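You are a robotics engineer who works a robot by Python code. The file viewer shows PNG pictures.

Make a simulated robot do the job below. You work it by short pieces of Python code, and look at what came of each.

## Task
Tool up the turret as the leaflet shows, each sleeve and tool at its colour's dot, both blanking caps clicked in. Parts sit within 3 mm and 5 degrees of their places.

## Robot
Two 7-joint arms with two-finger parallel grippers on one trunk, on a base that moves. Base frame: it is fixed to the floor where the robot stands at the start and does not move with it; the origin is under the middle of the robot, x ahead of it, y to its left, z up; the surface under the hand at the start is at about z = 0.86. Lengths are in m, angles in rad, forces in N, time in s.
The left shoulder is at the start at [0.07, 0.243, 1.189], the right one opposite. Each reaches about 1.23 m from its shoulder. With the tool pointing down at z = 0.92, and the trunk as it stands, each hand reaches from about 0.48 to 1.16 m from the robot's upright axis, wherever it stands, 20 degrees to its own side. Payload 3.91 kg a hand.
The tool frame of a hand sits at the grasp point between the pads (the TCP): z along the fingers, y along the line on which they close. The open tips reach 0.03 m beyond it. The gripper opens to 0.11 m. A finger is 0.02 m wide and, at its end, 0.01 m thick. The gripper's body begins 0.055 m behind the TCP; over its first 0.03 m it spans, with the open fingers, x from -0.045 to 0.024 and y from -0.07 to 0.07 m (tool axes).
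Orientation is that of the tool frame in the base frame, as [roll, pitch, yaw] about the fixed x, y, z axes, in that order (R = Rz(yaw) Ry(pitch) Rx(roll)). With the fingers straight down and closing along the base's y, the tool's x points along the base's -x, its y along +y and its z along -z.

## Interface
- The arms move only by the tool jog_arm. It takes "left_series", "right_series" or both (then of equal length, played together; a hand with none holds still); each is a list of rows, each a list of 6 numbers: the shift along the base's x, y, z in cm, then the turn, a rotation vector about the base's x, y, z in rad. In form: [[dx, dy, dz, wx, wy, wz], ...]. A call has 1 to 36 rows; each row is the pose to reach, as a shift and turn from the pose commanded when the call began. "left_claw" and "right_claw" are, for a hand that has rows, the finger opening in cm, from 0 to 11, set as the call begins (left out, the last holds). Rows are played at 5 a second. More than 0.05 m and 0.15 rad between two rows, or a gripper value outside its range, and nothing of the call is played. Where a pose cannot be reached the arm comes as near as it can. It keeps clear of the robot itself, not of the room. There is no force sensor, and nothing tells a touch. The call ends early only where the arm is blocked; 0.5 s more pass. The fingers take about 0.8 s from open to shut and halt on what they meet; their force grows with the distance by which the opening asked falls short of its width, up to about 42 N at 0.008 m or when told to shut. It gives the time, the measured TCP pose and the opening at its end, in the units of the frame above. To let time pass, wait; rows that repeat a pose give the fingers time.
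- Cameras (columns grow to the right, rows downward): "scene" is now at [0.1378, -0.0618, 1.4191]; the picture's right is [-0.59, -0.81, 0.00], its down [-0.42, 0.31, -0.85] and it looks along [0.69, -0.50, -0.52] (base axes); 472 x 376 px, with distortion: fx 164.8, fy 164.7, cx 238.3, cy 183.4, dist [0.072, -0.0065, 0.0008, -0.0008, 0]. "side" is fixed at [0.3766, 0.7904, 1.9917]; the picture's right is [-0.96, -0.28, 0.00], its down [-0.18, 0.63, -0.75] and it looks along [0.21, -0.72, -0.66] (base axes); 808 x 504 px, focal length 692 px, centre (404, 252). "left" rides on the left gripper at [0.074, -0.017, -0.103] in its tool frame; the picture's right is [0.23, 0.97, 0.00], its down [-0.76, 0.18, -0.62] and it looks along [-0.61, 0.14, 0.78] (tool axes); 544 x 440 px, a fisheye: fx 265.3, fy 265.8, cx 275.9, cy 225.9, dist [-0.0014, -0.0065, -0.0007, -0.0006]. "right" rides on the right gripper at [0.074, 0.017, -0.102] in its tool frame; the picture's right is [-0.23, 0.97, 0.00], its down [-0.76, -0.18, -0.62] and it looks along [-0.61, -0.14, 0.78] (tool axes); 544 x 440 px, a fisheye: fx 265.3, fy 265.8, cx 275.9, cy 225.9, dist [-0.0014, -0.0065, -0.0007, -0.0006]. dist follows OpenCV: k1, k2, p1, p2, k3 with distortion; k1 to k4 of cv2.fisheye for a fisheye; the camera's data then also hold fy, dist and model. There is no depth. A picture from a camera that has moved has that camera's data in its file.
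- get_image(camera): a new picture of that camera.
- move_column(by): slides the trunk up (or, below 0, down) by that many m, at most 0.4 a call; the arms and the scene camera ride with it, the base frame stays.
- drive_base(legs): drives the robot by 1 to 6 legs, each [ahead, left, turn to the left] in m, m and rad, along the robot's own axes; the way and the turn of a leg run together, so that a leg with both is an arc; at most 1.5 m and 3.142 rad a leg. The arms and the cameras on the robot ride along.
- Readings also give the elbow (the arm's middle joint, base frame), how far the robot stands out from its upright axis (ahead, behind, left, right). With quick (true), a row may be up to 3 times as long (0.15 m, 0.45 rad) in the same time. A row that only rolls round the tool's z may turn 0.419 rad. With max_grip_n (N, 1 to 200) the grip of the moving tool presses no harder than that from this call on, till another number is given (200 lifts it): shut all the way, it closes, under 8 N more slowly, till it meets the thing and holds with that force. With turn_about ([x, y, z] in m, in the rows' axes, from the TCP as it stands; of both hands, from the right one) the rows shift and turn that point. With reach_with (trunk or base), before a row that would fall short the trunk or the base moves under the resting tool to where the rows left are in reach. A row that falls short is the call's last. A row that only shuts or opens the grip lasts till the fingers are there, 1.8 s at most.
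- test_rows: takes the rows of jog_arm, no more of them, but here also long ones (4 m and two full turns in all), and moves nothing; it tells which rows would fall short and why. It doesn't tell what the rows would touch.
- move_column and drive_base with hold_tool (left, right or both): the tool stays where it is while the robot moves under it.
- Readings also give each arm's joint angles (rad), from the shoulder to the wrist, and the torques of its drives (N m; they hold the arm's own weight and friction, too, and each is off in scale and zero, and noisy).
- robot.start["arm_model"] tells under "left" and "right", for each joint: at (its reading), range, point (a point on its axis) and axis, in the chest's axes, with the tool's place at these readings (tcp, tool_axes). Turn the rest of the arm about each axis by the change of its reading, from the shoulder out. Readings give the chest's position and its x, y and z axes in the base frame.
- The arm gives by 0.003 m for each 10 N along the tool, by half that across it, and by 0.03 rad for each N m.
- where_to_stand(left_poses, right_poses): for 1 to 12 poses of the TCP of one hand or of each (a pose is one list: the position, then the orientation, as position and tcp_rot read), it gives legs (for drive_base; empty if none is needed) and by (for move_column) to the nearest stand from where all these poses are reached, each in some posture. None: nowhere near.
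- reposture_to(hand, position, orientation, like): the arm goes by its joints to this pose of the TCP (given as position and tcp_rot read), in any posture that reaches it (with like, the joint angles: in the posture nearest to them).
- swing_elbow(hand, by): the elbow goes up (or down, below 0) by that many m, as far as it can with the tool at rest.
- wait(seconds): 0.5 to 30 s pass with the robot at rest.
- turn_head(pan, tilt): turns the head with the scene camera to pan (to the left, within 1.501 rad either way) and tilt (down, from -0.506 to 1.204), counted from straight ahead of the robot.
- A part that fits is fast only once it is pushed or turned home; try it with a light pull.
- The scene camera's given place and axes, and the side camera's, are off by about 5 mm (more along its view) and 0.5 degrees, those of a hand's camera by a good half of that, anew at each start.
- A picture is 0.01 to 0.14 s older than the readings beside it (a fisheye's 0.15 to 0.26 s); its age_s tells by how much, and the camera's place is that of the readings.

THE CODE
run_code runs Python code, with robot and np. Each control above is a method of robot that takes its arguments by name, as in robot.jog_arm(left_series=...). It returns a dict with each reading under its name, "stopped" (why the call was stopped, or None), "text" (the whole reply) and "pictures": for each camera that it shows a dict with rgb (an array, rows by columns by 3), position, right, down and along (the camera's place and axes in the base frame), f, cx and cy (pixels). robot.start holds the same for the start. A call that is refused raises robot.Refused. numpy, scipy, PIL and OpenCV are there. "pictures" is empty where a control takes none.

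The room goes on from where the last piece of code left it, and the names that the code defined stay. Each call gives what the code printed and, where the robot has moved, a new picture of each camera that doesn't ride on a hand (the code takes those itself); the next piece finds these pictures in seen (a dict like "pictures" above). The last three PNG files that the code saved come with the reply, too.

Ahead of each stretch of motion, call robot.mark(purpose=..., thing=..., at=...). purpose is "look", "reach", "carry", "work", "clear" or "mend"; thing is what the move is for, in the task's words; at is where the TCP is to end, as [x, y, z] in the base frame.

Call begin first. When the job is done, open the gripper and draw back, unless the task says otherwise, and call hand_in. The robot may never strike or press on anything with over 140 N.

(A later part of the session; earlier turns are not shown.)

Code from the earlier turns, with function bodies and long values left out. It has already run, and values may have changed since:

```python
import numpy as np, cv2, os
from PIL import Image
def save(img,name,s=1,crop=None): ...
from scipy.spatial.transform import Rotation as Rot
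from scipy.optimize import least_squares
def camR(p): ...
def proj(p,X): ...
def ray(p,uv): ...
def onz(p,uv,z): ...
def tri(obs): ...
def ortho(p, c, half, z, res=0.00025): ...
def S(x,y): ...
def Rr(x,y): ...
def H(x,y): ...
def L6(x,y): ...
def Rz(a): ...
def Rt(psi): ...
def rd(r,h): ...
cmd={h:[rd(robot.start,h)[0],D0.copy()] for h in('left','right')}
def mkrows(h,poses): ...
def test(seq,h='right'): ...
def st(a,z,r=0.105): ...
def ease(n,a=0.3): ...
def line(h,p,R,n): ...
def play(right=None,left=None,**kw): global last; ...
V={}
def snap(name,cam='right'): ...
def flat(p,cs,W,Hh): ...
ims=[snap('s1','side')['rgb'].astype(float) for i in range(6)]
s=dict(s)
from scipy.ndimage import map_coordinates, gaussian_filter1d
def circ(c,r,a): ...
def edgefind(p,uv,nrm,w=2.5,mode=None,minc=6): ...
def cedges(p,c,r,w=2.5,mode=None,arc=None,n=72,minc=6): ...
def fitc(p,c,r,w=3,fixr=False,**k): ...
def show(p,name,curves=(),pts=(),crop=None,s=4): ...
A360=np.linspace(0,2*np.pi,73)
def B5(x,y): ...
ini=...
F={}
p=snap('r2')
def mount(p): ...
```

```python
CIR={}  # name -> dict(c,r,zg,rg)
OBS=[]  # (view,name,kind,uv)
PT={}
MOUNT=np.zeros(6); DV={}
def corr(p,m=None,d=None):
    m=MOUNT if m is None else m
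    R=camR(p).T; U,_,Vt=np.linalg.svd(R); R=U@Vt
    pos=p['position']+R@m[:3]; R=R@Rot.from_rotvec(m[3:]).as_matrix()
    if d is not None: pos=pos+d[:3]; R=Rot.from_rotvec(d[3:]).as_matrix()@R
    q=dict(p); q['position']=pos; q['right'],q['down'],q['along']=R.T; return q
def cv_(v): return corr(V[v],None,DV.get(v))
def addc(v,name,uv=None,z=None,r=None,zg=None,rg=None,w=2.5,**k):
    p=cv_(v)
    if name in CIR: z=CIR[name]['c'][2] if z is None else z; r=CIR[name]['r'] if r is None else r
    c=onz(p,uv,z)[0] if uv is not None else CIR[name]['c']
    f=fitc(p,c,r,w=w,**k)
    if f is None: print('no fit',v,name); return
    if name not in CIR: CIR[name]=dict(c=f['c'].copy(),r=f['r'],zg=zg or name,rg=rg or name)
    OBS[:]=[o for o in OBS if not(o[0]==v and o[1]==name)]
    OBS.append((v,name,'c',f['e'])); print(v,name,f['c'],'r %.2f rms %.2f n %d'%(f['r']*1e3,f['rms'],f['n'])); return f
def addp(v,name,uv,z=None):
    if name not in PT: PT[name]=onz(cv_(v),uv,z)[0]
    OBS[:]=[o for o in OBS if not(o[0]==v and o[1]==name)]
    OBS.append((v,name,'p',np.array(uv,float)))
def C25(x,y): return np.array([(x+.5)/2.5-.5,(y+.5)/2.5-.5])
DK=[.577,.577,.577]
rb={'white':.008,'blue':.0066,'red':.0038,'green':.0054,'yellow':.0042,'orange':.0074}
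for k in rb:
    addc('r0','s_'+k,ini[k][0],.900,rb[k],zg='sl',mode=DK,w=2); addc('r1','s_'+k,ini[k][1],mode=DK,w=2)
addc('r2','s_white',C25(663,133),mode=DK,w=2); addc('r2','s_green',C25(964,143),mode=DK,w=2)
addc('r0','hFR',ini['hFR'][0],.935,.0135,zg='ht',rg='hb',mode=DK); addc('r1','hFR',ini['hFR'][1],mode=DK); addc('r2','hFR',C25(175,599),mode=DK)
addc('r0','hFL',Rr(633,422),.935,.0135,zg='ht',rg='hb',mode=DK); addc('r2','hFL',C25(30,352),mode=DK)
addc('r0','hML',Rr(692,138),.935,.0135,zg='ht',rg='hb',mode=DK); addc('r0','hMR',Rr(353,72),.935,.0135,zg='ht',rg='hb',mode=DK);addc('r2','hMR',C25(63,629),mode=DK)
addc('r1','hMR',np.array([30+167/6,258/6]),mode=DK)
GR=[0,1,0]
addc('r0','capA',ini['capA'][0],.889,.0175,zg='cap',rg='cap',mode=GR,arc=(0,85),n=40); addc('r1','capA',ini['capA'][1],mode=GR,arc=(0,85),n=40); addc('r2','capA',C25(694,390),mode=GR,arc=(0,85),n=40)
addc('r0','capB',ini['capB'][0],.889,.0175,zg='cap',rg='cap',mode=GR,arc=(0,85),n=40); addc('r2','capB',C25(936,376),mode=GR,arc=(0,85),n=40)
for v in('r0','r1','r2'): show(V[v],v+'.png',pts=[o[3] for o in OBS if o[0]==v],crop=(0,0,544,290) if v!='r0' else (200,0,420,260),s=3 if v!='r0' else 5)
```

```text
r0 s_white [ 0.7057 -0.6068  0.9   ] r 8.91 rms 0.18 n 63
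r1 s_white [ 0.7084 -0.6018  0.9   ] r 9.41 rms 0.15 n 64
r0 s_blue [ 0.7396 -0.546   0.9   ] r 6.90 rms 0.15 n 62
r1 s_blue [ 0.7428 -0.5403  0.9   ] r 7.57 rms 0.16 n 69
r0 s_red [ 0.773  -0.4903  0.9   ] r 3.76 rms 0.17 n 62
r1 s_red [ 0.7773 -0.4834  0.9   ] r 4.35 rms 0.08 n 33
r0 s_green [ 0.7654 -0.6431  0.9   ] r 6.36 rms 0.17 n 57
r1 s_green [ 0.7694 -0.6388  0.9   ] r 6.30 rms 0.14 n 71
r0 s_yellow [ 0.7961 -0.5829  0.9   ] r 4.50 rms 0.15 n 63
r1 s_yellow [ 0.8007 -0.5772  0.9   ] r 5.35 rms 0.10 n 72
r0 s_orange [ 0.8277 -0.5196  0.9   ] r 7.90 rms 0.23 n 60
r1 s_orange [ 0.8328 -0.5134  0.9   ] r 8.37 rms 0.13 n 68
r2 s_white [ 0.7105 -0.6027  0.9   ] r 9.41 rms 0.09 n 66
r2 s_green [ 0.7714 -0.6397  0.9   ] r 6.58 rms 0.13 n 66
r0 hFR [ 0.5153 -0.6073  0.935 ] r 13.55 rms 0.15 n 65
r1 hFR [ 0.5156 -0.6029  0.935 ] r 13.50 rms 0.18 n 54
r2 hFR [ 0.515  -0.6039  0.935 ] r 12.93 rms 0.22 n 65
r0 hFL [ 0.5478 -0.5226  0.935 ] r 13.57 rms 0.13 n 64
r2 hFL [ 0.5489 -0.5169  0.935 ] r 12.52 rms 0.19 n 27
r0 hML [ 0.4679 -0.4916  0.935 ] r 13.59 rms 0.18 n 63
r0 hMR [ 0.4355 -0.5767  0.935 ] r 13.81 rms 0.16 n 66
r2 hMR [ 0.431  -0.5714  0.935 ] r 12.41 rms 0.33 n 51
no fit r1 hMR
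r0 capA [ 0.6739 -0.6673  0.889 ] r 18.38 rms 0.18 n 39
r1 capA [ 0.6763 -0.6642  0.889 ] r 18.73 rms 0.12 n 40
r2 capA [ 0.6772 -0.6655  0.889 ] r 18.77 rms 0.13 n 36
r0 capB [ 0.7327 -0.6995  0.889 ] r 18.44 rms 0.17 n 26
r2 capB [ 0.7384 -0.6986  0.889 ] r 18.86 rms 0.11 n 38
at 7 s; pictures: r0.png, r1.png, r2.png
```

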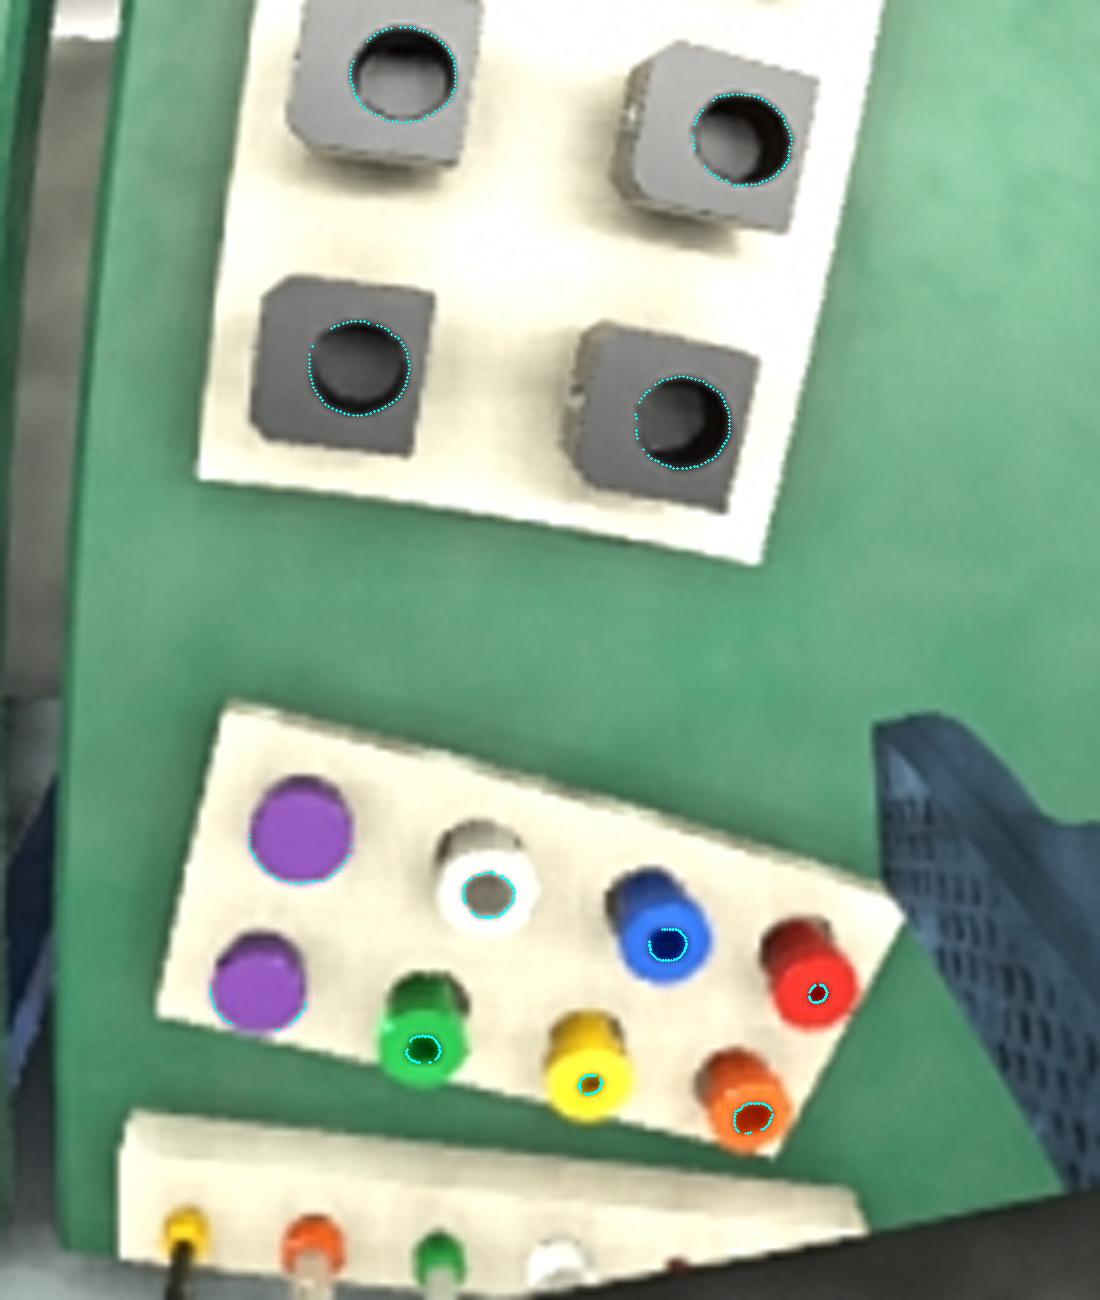

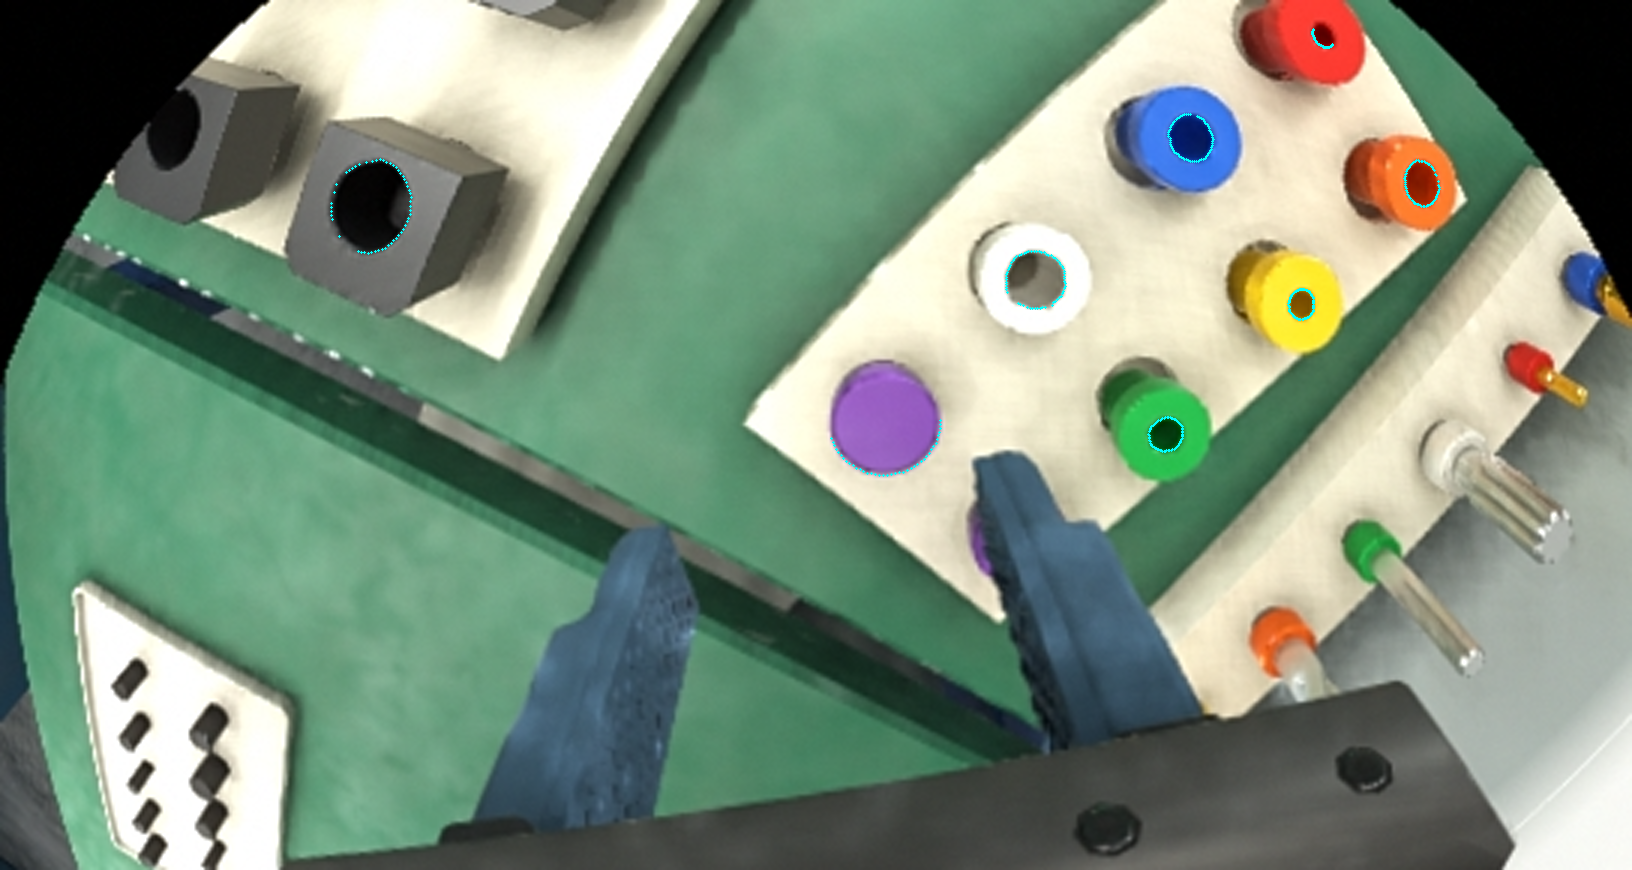

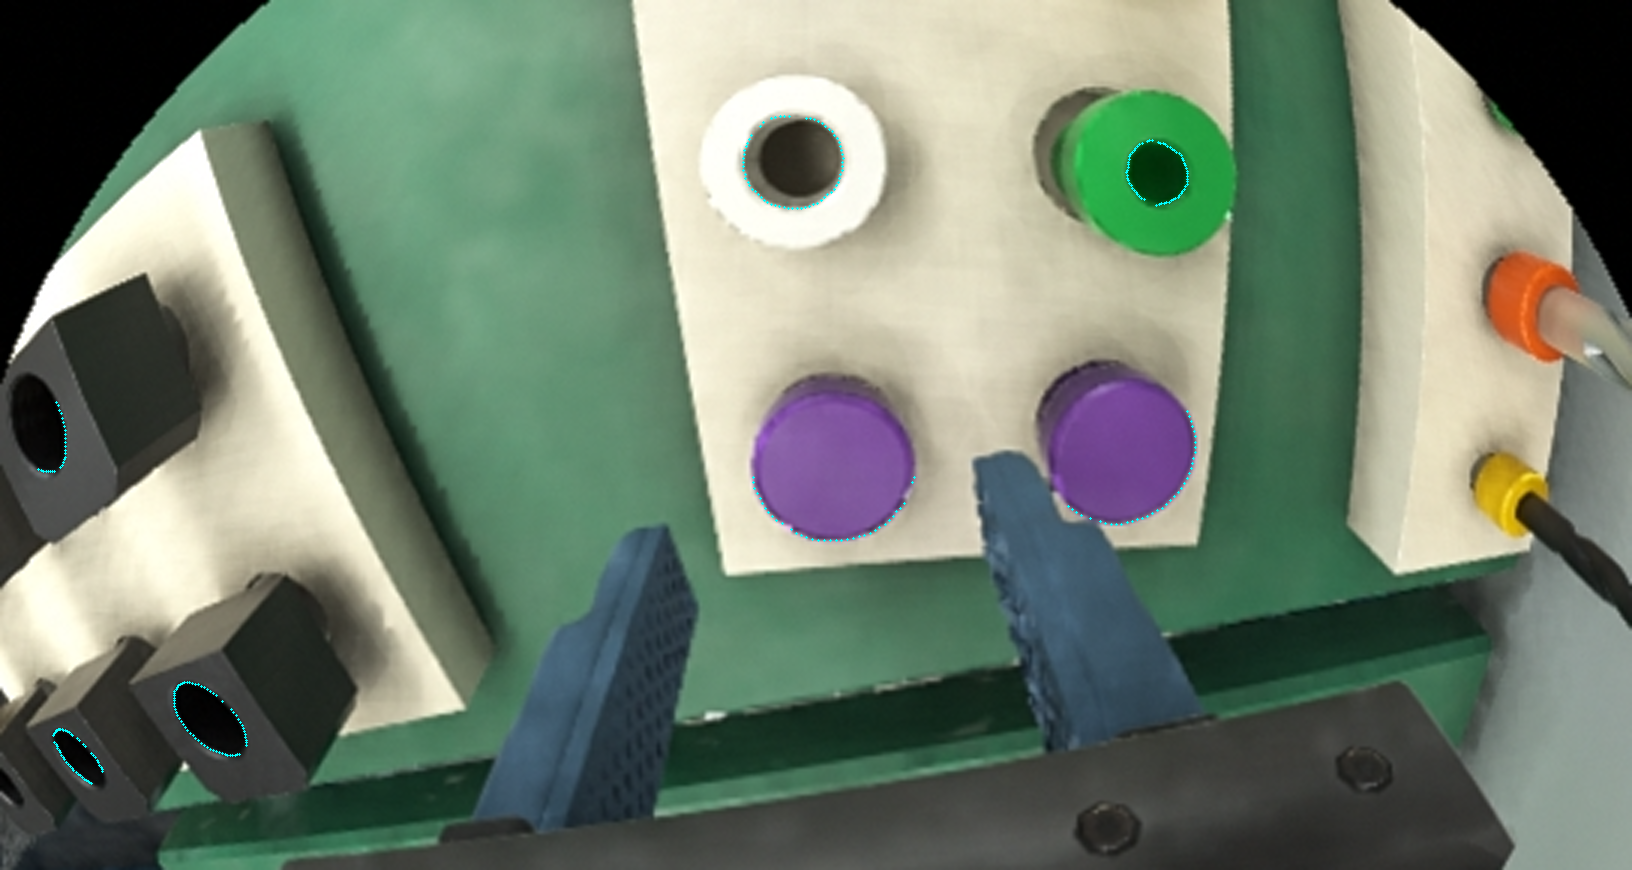

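```python
OB={}; ZG={}
for v,n,k,e in OBS:
    p=cv_(v); X=onz(p,e,CIR[n]['c'][2])[:,:2]
    s=least_squares(lambda x:(np.linalg.norm(X-x[:2],axis=1)-x[2])*1e3,[*X.mean(0),CIR[n]['r']],x_scale=1e-3)
    c=np.r_[s.x[:2],CIR[n]['c'][2]]; OB[(v,n)]=(proj(p,c)[0],0.2 if len(e)>50 else 0.4); PT[n]=c; ZG[n]=CIR[n]['zg']
def ob(v,n,uv,z=None,sig=0.5,zg=None):
    if n not in PT: PT[n]=onz(cv_(v),uv,z)[0]; ZG[n]=zg or n
    OB[(v,n)]=(np.array(uv,float),sig)
def T3(x,y): return np.array([(x+.5)/3-.5,(y+.5)/3-.5])
ob('r0','sr1',Rr(175,711),.873,zg='sr',sig=.7); ob('r1','sr1',T3(744,424),sig=.7); ob('r2','sr1',T3(725,576))
ob('r0','sr2',Rr(107,1016),.873,zg='sr',sig=.7); ob('r2','sr2',T3(1199,544))
ob('r0','sr3',Rr(724,1158),.873,zg='sr',sig=.7); ob('r1','sr3',T3(1467,203),sig=.7)
ob('r0','hr1',Rr(148,477),.89,zg='hr',sig=.7); ob('r1','hr1',T3(501,360),sig=.7); ob('r2','hr1',T3(465,710))
ob('r0','hr2',Rr(713,564),.89,zg='hr',sig=.7); ob('r2','hr2',T3(201,131))
ob('r0','tr1',Rr(69,1152),.89,zg='tr',sig=.7); ob('r2','tr1',T3(1399,574))
SIGP,SIGR=0.0005,0.001
def BA(verbose=True):
    global MOUNT
    vs=sorted({v for v,n in OB}); cnt={}
    for v,n in OB: cnt[n]=cnt.get(n,0)+1
    ns=sorted(cnt); gs=sorted({ZG[n] for n in ns})
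    x0=np.r_[MOUNT,np.concatenate([DV.get(v,np.zeros(6)) for v in vs]),np.concatenate([PT[n] for n in ns]),[np.mean([PT[n][2] for n in ns if ZG[n]==g]) for g in gs]]
    iv=6; ip=iv+6*len(vs); ig=ip+3*len(ns); gi=np.array([gs.index(ZG[n]) for n in ns])
    byv={v:[(ns.index(n),*OB[(vv,n)]) for vv,n in OB if vv==v] for v in vs}
    byv={v:(np.array([a[0] for a in l]),np.array([a[1] for a in l]),np.array([a[2] for a in l])) for v,l in byv.items()}
    def f(x,parts=False):
        X=x[ip:ig].reshape(-1,3); out=[]
        for i,v in enumerate(vs):
            I,uv,sg=byv[v]; e=(proj(corr(V[v],x[:6],x[iv+6*i:iv+6*i+6]),X[I])-uv)
            if parts: print(v,'rms px %.2f'%np.sqrt((e**2).mean()),'dv',np.round(x[iv+6*i:iv+6*i+6]*1e3,1),[(ns[j],np.round(q,1).tolist()) for j,q,s_ in zip(I,e,sg) if np.abs(q).max()>2.5*s_])
            e=e/sg[:,None]; out.append((np.sign(e)*np.sqrt(2*4*(np.sqrt(1+e*e/4)-1))).ravel())
        out+= [x[:3]/0.003,x[3:6]/0.005,(x[iv:ip].reshape(-1,6)/([SIGP]*3+[SIGR]*3)).ravel(),(X[:,2]-x[ig:][gi])/0.0002,(x[ig:]-x0[ig:])/0.05]
        if EXTRA: out.append(EXTRA(x[:6]))
        return np.concatenate(out)
    s=least_squares(f,x0,x_scale=1e-3); x=s.x; MOUNT=x[:6].copy()
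    for i,v in enumerate(vs): DV[v]=x[iv+6*i:iv+6*i+6].copy()
    for i,n in enumerate(ns): PT[n]=x[ip+3*i:ip+3*i+3].copy()
    sd=np.sqrt(np.diag(np.linalg.inv(s.jac.T@s.jac)))
    if verbose: f(x,True)
    print('mount',np.round(MOUNT*1e3,2),'sd',np.round(sd[:6]*1e3,2),'cost',round(2*s.cost,1),'dof',len(s.fun)-len(x))
    print('z',{g:round(float(z),4) for g,z in zip(gs,x[ig:])})
EXTRA=None
BA()
for n in PT: print(n,PT[n])
im=[show(V[v],None,crop=c,s=8) for v,c in(('r0',(135,175,205,245)),('r0',(360,130,430,200)),('r2',(180,165,250,235)),('r2',(310,140,380,210)))]
save(np.vstack([np.hstack(im[:2]),np.hstack(im[2:])]),'a.png')
```

```text
r0 rms px 0.33 dv [-0.   0.2  0.3  0.2 -0.3  0.6] []
r1 rms px 0.14 dv [ 0.  -0.4 -0.8 -0.3  0.4 -0.2] []
r2 rms px 0.16 dv [-0.   0.2  0.5  0.4 -0.4 -0.3] []
mount [-0.3   4.65  3.91  1.41  1.06 -0.88] sd [0.92 2.02 2.4  1.97 3.38 4.07] cost 31.1 dof 46
z {'cap': 0.8972, 'hr': 0.8951, 'ht': 0.9406, 'sl': 0.9066, 'sr': 0.8788, 'tr': 0.8923}
s_white [ 0.7073 -0.6071  0.9066]
s_blue [ 0.7405 -0.5474  0.9066]
s_red [ 0.7737 -0.4924  0.9066]
s_green [ 0.766  -0.6427  0.9066]
s_yellow [ 0.7966 -0.5833  0.9066]
s_orange [ 0.8276 -0.5212  0.9066]
hFR [ 0.5203 -0.6084  0.9405]
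hFL [ 0.5522 -0.5248  0.9405]
hML [ 0.4733 -0.4943  0.9406]
hMR [ 0.4415 -0.578   0.9408]
capA [ 0.6759 -0.667   0.8972]
capB [ 0.734  -0.6985  0.8972]
sr1 [ 0.6305 -0.683   0.8788]
sr2 [ 0.7455 -0.7449  0.8788]
sr3 [ 0.8754 -0.5087  0.8788]
hr1 [ 0.5458 -0.6664  0.8951]
hr2 [ 0.6106 -0.4992  0.8951]
tr1 [ 0.8    -0.7787  0.8923]
at 7 s; pictures: a.png
```

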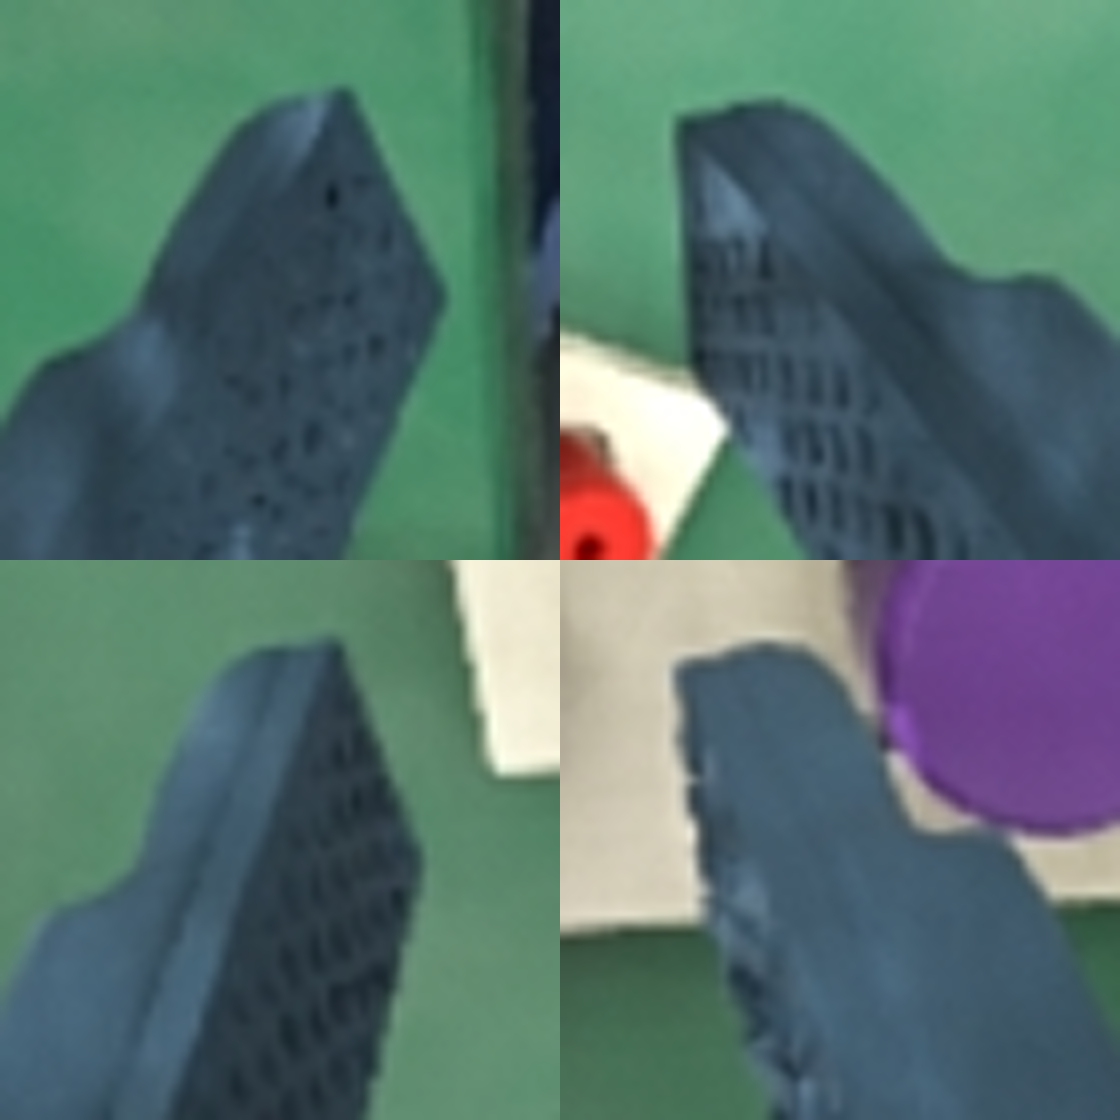

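```python
# nominal camera in the tool frame
Mp=np.array([0.0738,0.017,-0.1024]); MR=np.mean([mount(V[k])[1] for k in('r0','r1','r2')],0)
MR=np.array([[-0.2272,0.9738,0],[-0.7615,-0.1777,-0.6233],[-0.6070,-0.1416,0.7820]]).T
U,_,Vt=np.linalg.svd(MR); MR=U@Vt
def toolcam(m=None,src='r0'):
    q=dict(V[src]); q['position']=Mp; q['right'],q['down'],q['along']=MR.T; return corr(q,m)
FO=[((1,-.1099/2),(177.9,185.6)),((-1,-.1099/2),(190.4,211.7)),((1,.1099/2),(374.1,144.4)),((1,-.0545/2),(221.8,174.3)),((-1,-.0545/2),(232.6,201.7)),((1,.0545/2),(323.8,152.7))]
def fres(x,m):
    c=toolcam(m); X=np.array([[x[0]+s*x[1],y+x[2]+np.sign(y)*x[4],x[3]] for (s,y),uv in FO]); return (proj(c,X)-np.array([uv for _,uv in FO])).ravel()
for m in(np.zeros(6),MOUNT):
    s=least_squares(fres,[0,.01,0,.03,0],args=(m,),x_scale=1e-3); print('xc,halfw,yc,ztip,dw',np.round(s.x*1e3,2),np.round(s.fun,1))
```

```text
xc,halfw,yc,ztip,dw [ 7.15  9.37  1.28 25.    0.59] [ 0.1  0.  -0.  -0.4  0.1 -0.   0.1 -0.  -0.1  0.4 -0.1 -0. ]
xc,halfw,yc,ztip,dw [ 1.42  9.39 -0.22 25.28  0.59] [ 0.  -0.1 -0.1 -0.4  0.1  0.1  0.1 -0.1 -0.1  0.4 -0.1  0. ]
at 7 s; pictures: none, as the robot has not moved
```

```python
def ffit(m): return least_squares(fres,[0,.01,0,.03,0],args=(m,),x_scale=1e-3).x
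m0=MOUNT.copy(); f0=ffit(m0); JF=np.array([(ffit(m0+1e-3*e)-f0)/1e-3 for e in np.eye(6)]).T
EXTRA=lambda m:((f0+JF@(m-m0))[[0,2]])/np.array([0.0007,0.00025])
BA(); print(ffit(MOUNT)*1e3)
for n in('capA','capB'):
    f=fitc(cv_('r2'),PT[n],.018,mode=GR,arc=(0,85),n=40); print(n,PT[n],f['c'],f['r'])
c=PT['capB']
show(cv_('r2'),'a.png',crop=(240,105,410,190),s=8)
show(cv_('r2'),'b.png',curves=[circ(PT[n]-[0,0,dz],.0181,A360) for n in('capA','capB') for dz in(0,.010)],crop=(240,105,410,190),s=8)
save(s_:=np.mean([snap('s2','side')['rgb'].astype(float) for i in range(3)],0),'c.png',10,(345,165,475,255))
```

```text
r0 rms px 0.30 dv [-0.1  0.   0.2  0.  -0.2  0.6] []
r1 rms px 0.13 dv [-0.1 -0.4 -0.8 -0.3  0.5 -0.2] []
r2 rms px 0.15 dv [ 0.1  0.4  0.5  0.4 -0.6 -0.4] []
mount [ 0.34  5.36  4.32  1.95 -1.06 -0.37] sd [0.53 1.92 2.35 1.7  3.   4.  ] cost 33.1 dof 48
z {'cap': 0.8977, 'hr': 0.8956, 'ht': 0.9412, 'sl': 0.9071, 'sr': 0.8792, 'tr': 0.8924}
[ 0.6673  9.361  -0.0509 25.1426  0.5895]
capA [ 0.6759 -0.6675  0.8977] [ 0.6759 -0.6675  0.8977] 0.01784782099835387
capB [ 0.734  -0.699   0.8977] [ 0.734  -0.699   0.8977] 0.0179298939170429
at 7 s; pictures: a.png, b.png, c.png
```

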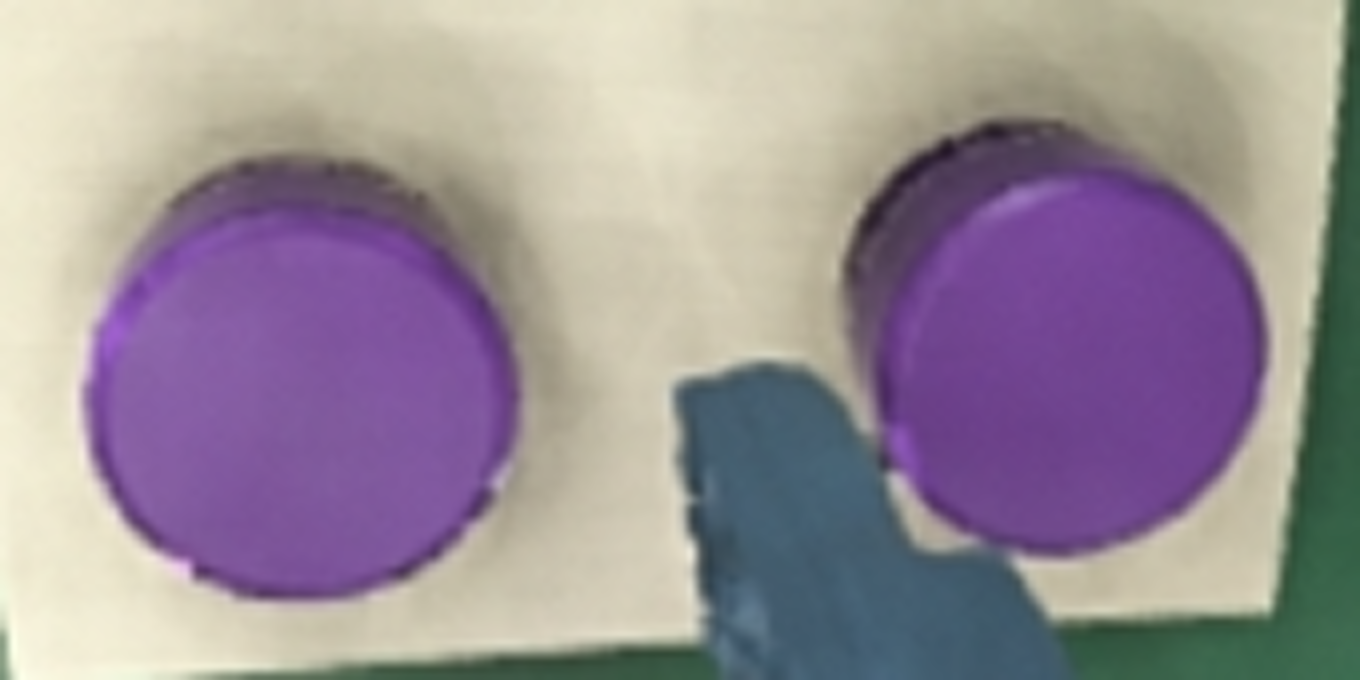

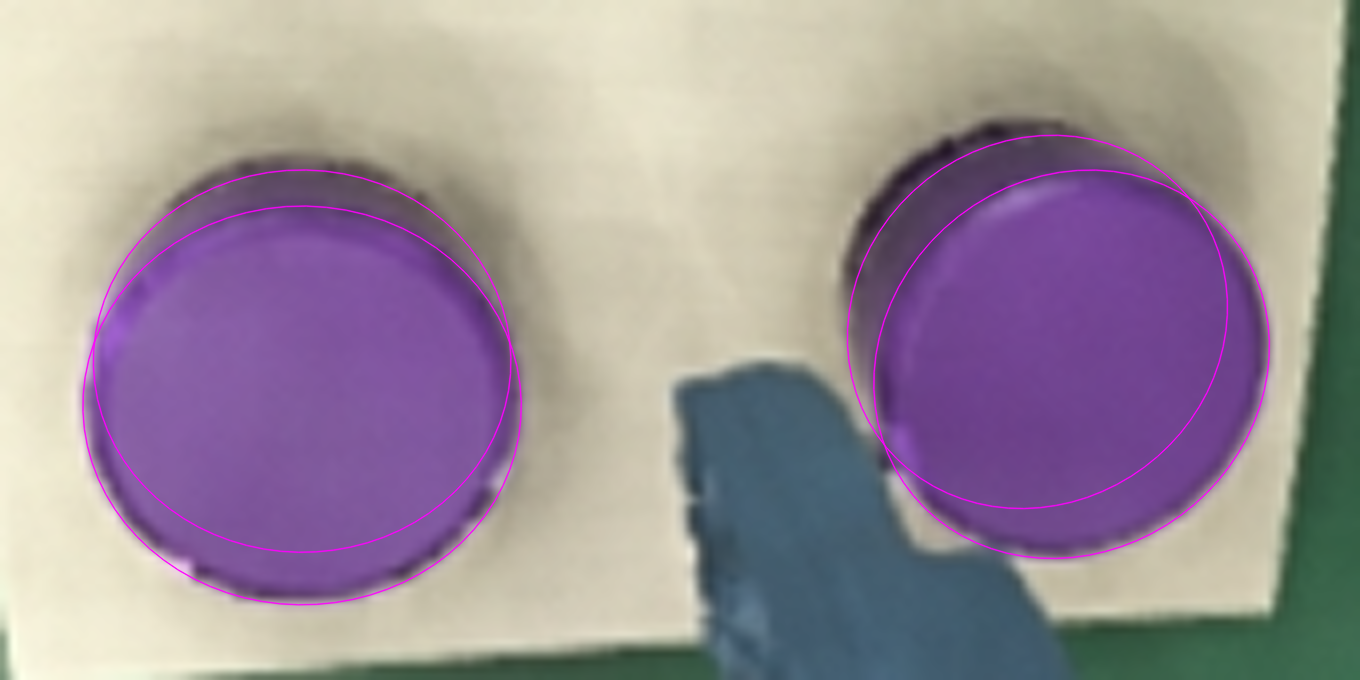

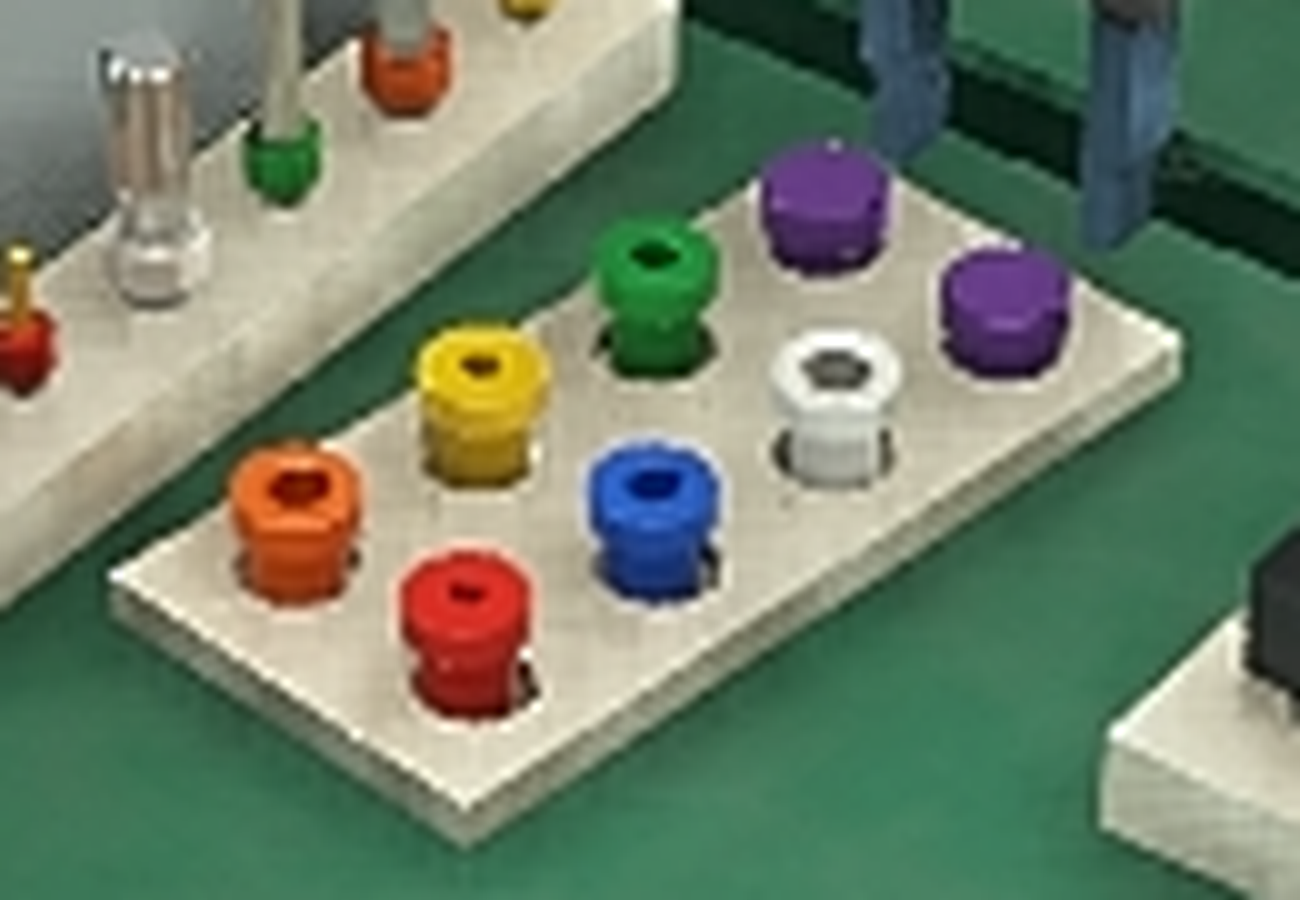

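```python
def cur(v):
    p=V[v]; q=corr(p,np.zeros(6),DV.get(v)); R=camR(q).T@MR.T
    return q['position']-R@Mp,R
def rep(v):
    p,R=cur(v); pc,Rc=V[v]['cmd']; pr,Rr_=V[v]['tcp']
    print(v,'cam tcp',p,'-cmd',np.round((p-pc)*1e3,1),'read-cmd',np.round((pr-pc)*1e3,1),'rot cam-cmd',np.round(Rot.from_matrix(R@Rc.T).as_rotvec()*1e3,1),'read-cmd',np.round(Rot.from_matrix(Rr_@Rc.T).as_rotvec()*1e3,1))
def tocmd(v,p,R=None):
    # commanded pose that should give the real pose p (R), by the offset seen in view v
    pa,Ra=cur(v); pc,Rc=V[v]['cmd']
    return np.array(p)+(pc-pa),(Rc if R is None else R@Ra.T@Rc)
for v in('r0','r1','r2'): rep(v)
ZT=0.025
p,R=tocmd('r2',[*PT['capA'][:2],0.889+ZT])
r=play(right=line('right',p,R,5))
snap('r3'); rep('r3')
f=fitc(cv_('r3'),PT['capA'],.018,mode=GR,arc=(0,60),n=40); pa,Ra=cur('r3'); print(f['c'],f['r'],Ra.T@(f['c']-pa))
save(V['r3']['rgb'],'a.png',2.5)
```

```text
r0 cam tcp [ 0.5549 -0.61    1.2103] -cmd [ 0.8 -0.4  0.3] read-cmd [0. 0. 0.] rot cam-cmd [0.9 1.3 1. ] read-cmd [ 0.6  1.  -0.6]
r1 cam tcp [ 0.6542 -0.6501  1.0415] -cmd [-0.8 -0.1  1.5] read-cmd [-2.1  0.8  2.1] rot cam-cmd [-1.3  1.3 -1.9] read-cmd [ 0.2  1.9 -1.1]
r2 cam tcp [ 0.6762 -0.666   0.9576] -cmd [-1.8 -0.   2.6] read-cmd [-0.5  1.6  2. ] rot cam-cmd [2.4 3.3 0.9] read-cmd [2.2 3.  1.7]
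t 8.4 stopped None p [ 0.6762 -0.6663  0.9123] err mm [-1.5  1.2  0.9] rot err [0.0022 0.003  0.0017] w 0.0545 q [0.71, 1.365, -0.721, 1.714, -1.724, 1.588, -0.93]
r3 cam tcp [ 0.6756 -0.6683  0.9132] -cmd [-2.1 -0.8  1.8] read-cmd [-1.5  1.2  0.9] rot cam-cmd [2.6 1.2 1.2] read-cmd [2.2 3.  1.7]
[ 0.6756 -0.6674  0.8977] 0.017459100062288357 [ 0.0008 -0.0003  0.0155]
at 8 s; pictures: scene, side, a.png
```

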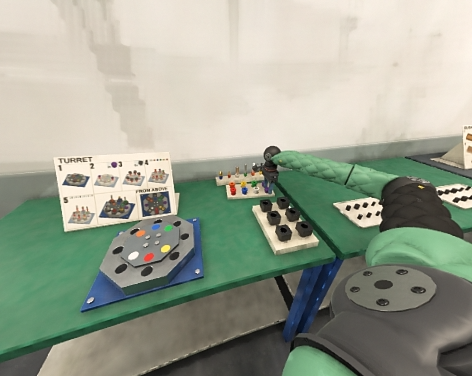

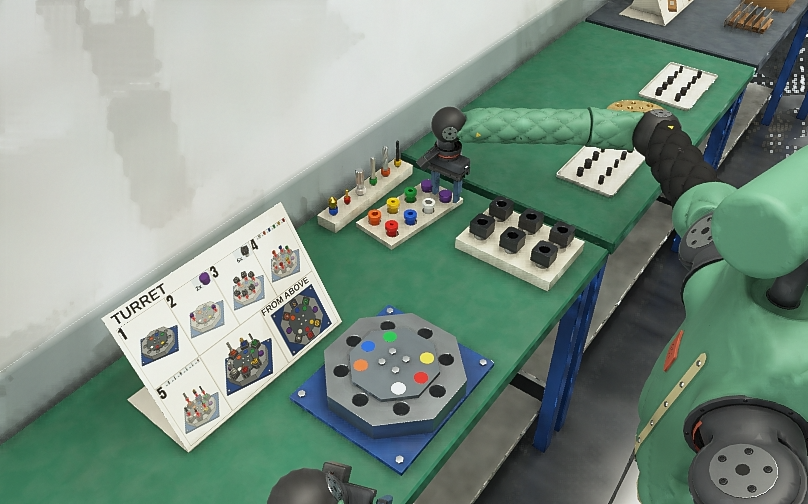

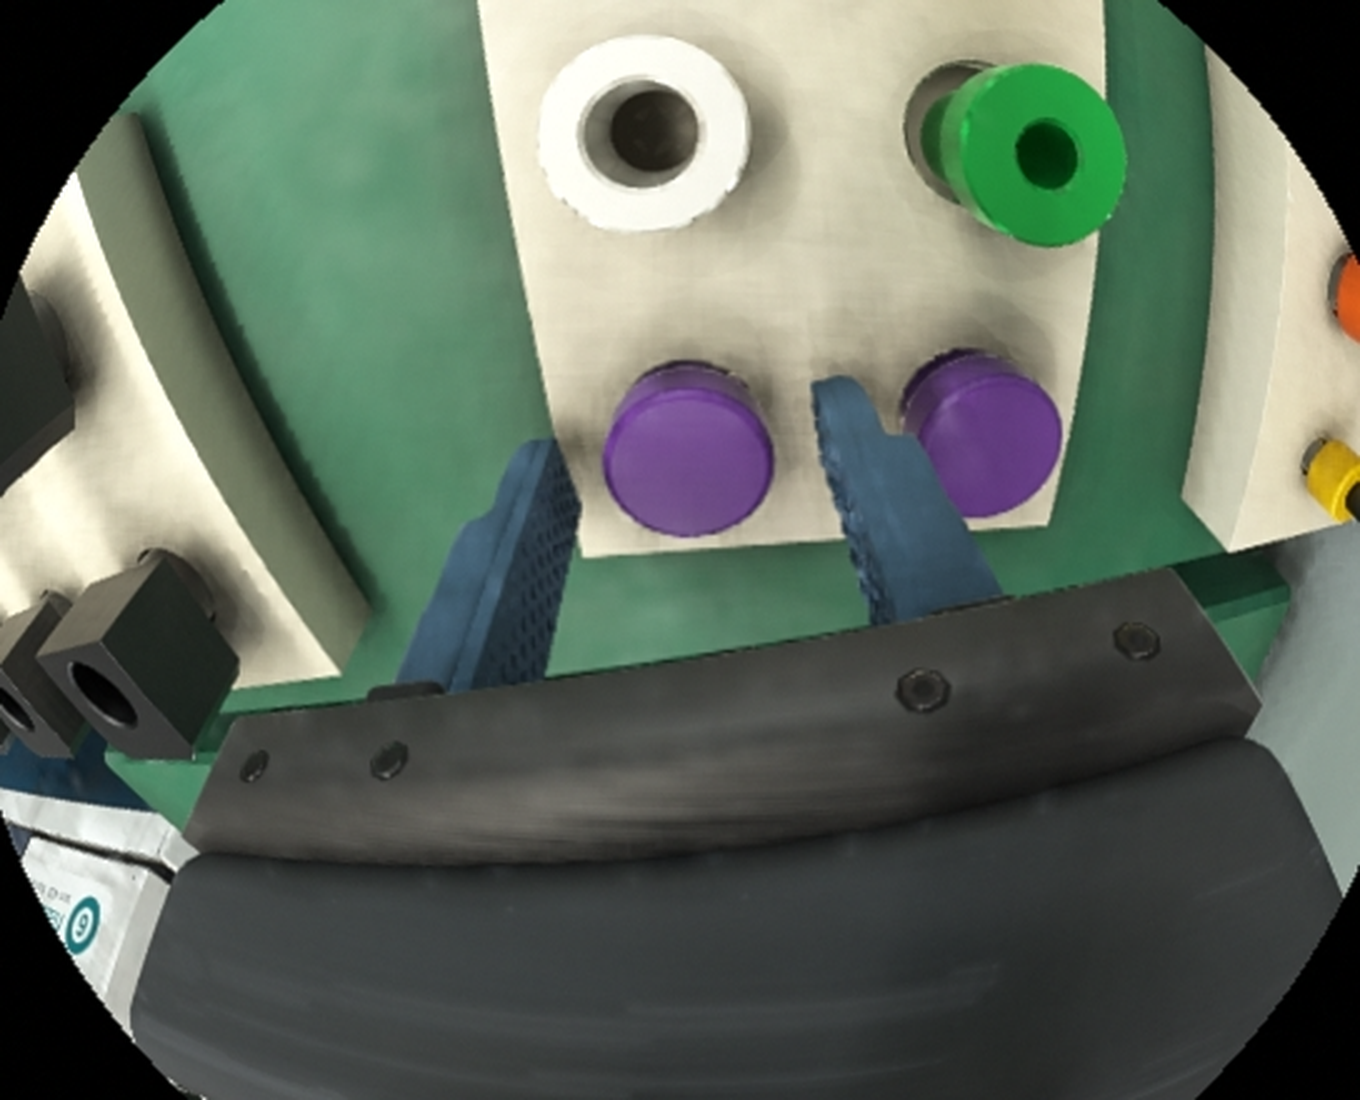

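```python
PSI=-111.0
def split(R,psi_near):
    a=np.degrees(np.arctan2(-R[1,0],-R[0,0])); a+=360*np.round((psi_near-a)/360)
    return a,Rot.from_matrix(R@Rt(a).T).as_rotvec()
def traj(wps,v=0.04,w=7.6,ramp=2.5,slow0=0.0,slow1=0.0):
    # wps: (position, psi, fillet[, tilt rotvec]); starts at the commanded pose
    a0,t0=split(cmd['right'][1],PSI)
    N=[np.r_[cmd['right'][0],a0,t0]]+[np.r_[x[0],x[1],x[3] if len(x)>3 else t0] for x in wps]; fl=[0]+[x[2] for x in wps]
    pts=[N[0]]
    for i in range(1,len(N)-1):
        la=np.linalg.norm((N[i]-N[i-1])[:3]); lb=np.linalg.norm((N[i+1]-N[i])[:3])
        A=N[i]+(N[i-1]-N[i])*min(fl[i]/max(la,1e-6),0.5); B=N[i]+(N[i+1]-N[i])*min(fl[i]/max(lb,1e-6),0.5)
        pts+=[(1-u)**2*A+2*u*(1-u)*N[i]+u*u*B for u in np.linspace(0,1,21)]
    pts.append(N[-1]); pts=np.array(pts)
    Q=np.vstack([np.linspace(pts[i],pts[i+1],30,endpoint=False) for i in range(len(pts)-1)]+[pts[-1:]])
    d=np.diff(Q,axis=0); dl=np.linalg.norm(d[:,:3],axis=1); L=np.cumsum(dl)
    vv=np.full(len(dl),v)
    if slow0: vv=np.minimum(vv,0.012+np.maximum(0,L-slow0)*0.6)
    if slow1: vv=np.minimum(vv,0.012+np.maximum(0,L[-1]-L-slow1)*0.6)
    ds=np.maximum(dl/vv,np.abs(d[:,3])/w)+1e-9; s=np.r_[0,np.cumsum(ds)]
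    n=max(2,int(np.ceil(s[-1]+ramp*0.85)))
    while True:
        u=ease(n,min(0.5,ramp/n))*s[-1]; Z=np.array([np.interp(u,s,Q[:,k]) for k in range(7)]).T
        dd=np.diff(np.vstack([N[0],Z]),axis=0)
        if np.linalg.norm(dd[:,:3],axis=1).max()<0.049 and np.abs(dd[:,3]).max()<8.4: break
        n+=1
    return [(z[:3],Rot.from_rotvec(z[4:]).as_matrix()@Rt(z[3])) for z in Z],Z[-1,3]
def go(wps,check=True,opts={},**kw):
    global PSI
    T,a=traj(wps,**opts)
    if check:
        t=robot.test_rows(right_series=mkrows('right',T))['text']
        if 'every row is in reach' not in t: print('TEST',t); raise RuntimeError('reach')
    print('rows',len(T),end=' '); r=play(right=T,**kw); PSI=a; return r
def grip(w,n=1,**kw): return play(right=[tuple(cmd['right'])]*n,right_claw=w,**kw)
grip(0)
snap('r4'); rep('r4')
C0=np.array([0.642,-0.056])
robot.mark(purpose='carry',thing='blanking cap 1',at=st(69,0.95))
p0=cmd['right'][0]
go([([p0[0],p0[1],1.0],-111,0.045),([0.68,-0.3,1.03],-111,0.1),(st(69,1.02),-111,0)],opts=dict(slow0=0.015))
snap('r5'); rep('r5')
save(V['r4']['rgb'],'a.png',2); save(V['r5']['rgb'],'b.png',2.5)
```

```text
t 9.6 stopped None p [ 0.6768 -0.6665  0.9126] err mm [-0.9  1.   1.2] rot err [ 0.0007 -0.0009  0.0007] w 0.0339 q [0.71, 1.365, -0.721, 1.714, -1.728, 1.587, -0.929]
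r4 cam tcp [ 0.6775 -0.6671  0.9125] -cmd [-0.2  0.4  1.2] read-cmd [-0.9  1.   1.2] rot cam-cmd [ 1.7 -1.5  3.5] read-cmd [ 0.7 -0.9  0.7]
rows 24 t 15.5 stopped None p [0.6796 0.0437 1.021 ] err mm [-0.   1.7  1. ] rot err [-0.0011 -0.0002  0.0007] w 0.0339 q [1.473, 0.452, -1.4, 1.908, -1.62, 1.719, 0.239]
r5 cam tcp [0.6795 0.0416 1.022 ] -cmd [-0.1 -0.4  2. ] read-cmd [-0.   1.7  1. ] rot cam-cmd [-2.1 -0.2  1.6] read-cmd [-1.1 -0.2  0.7]
at 16 s; pictures: scene, side, a.png, b.png
```

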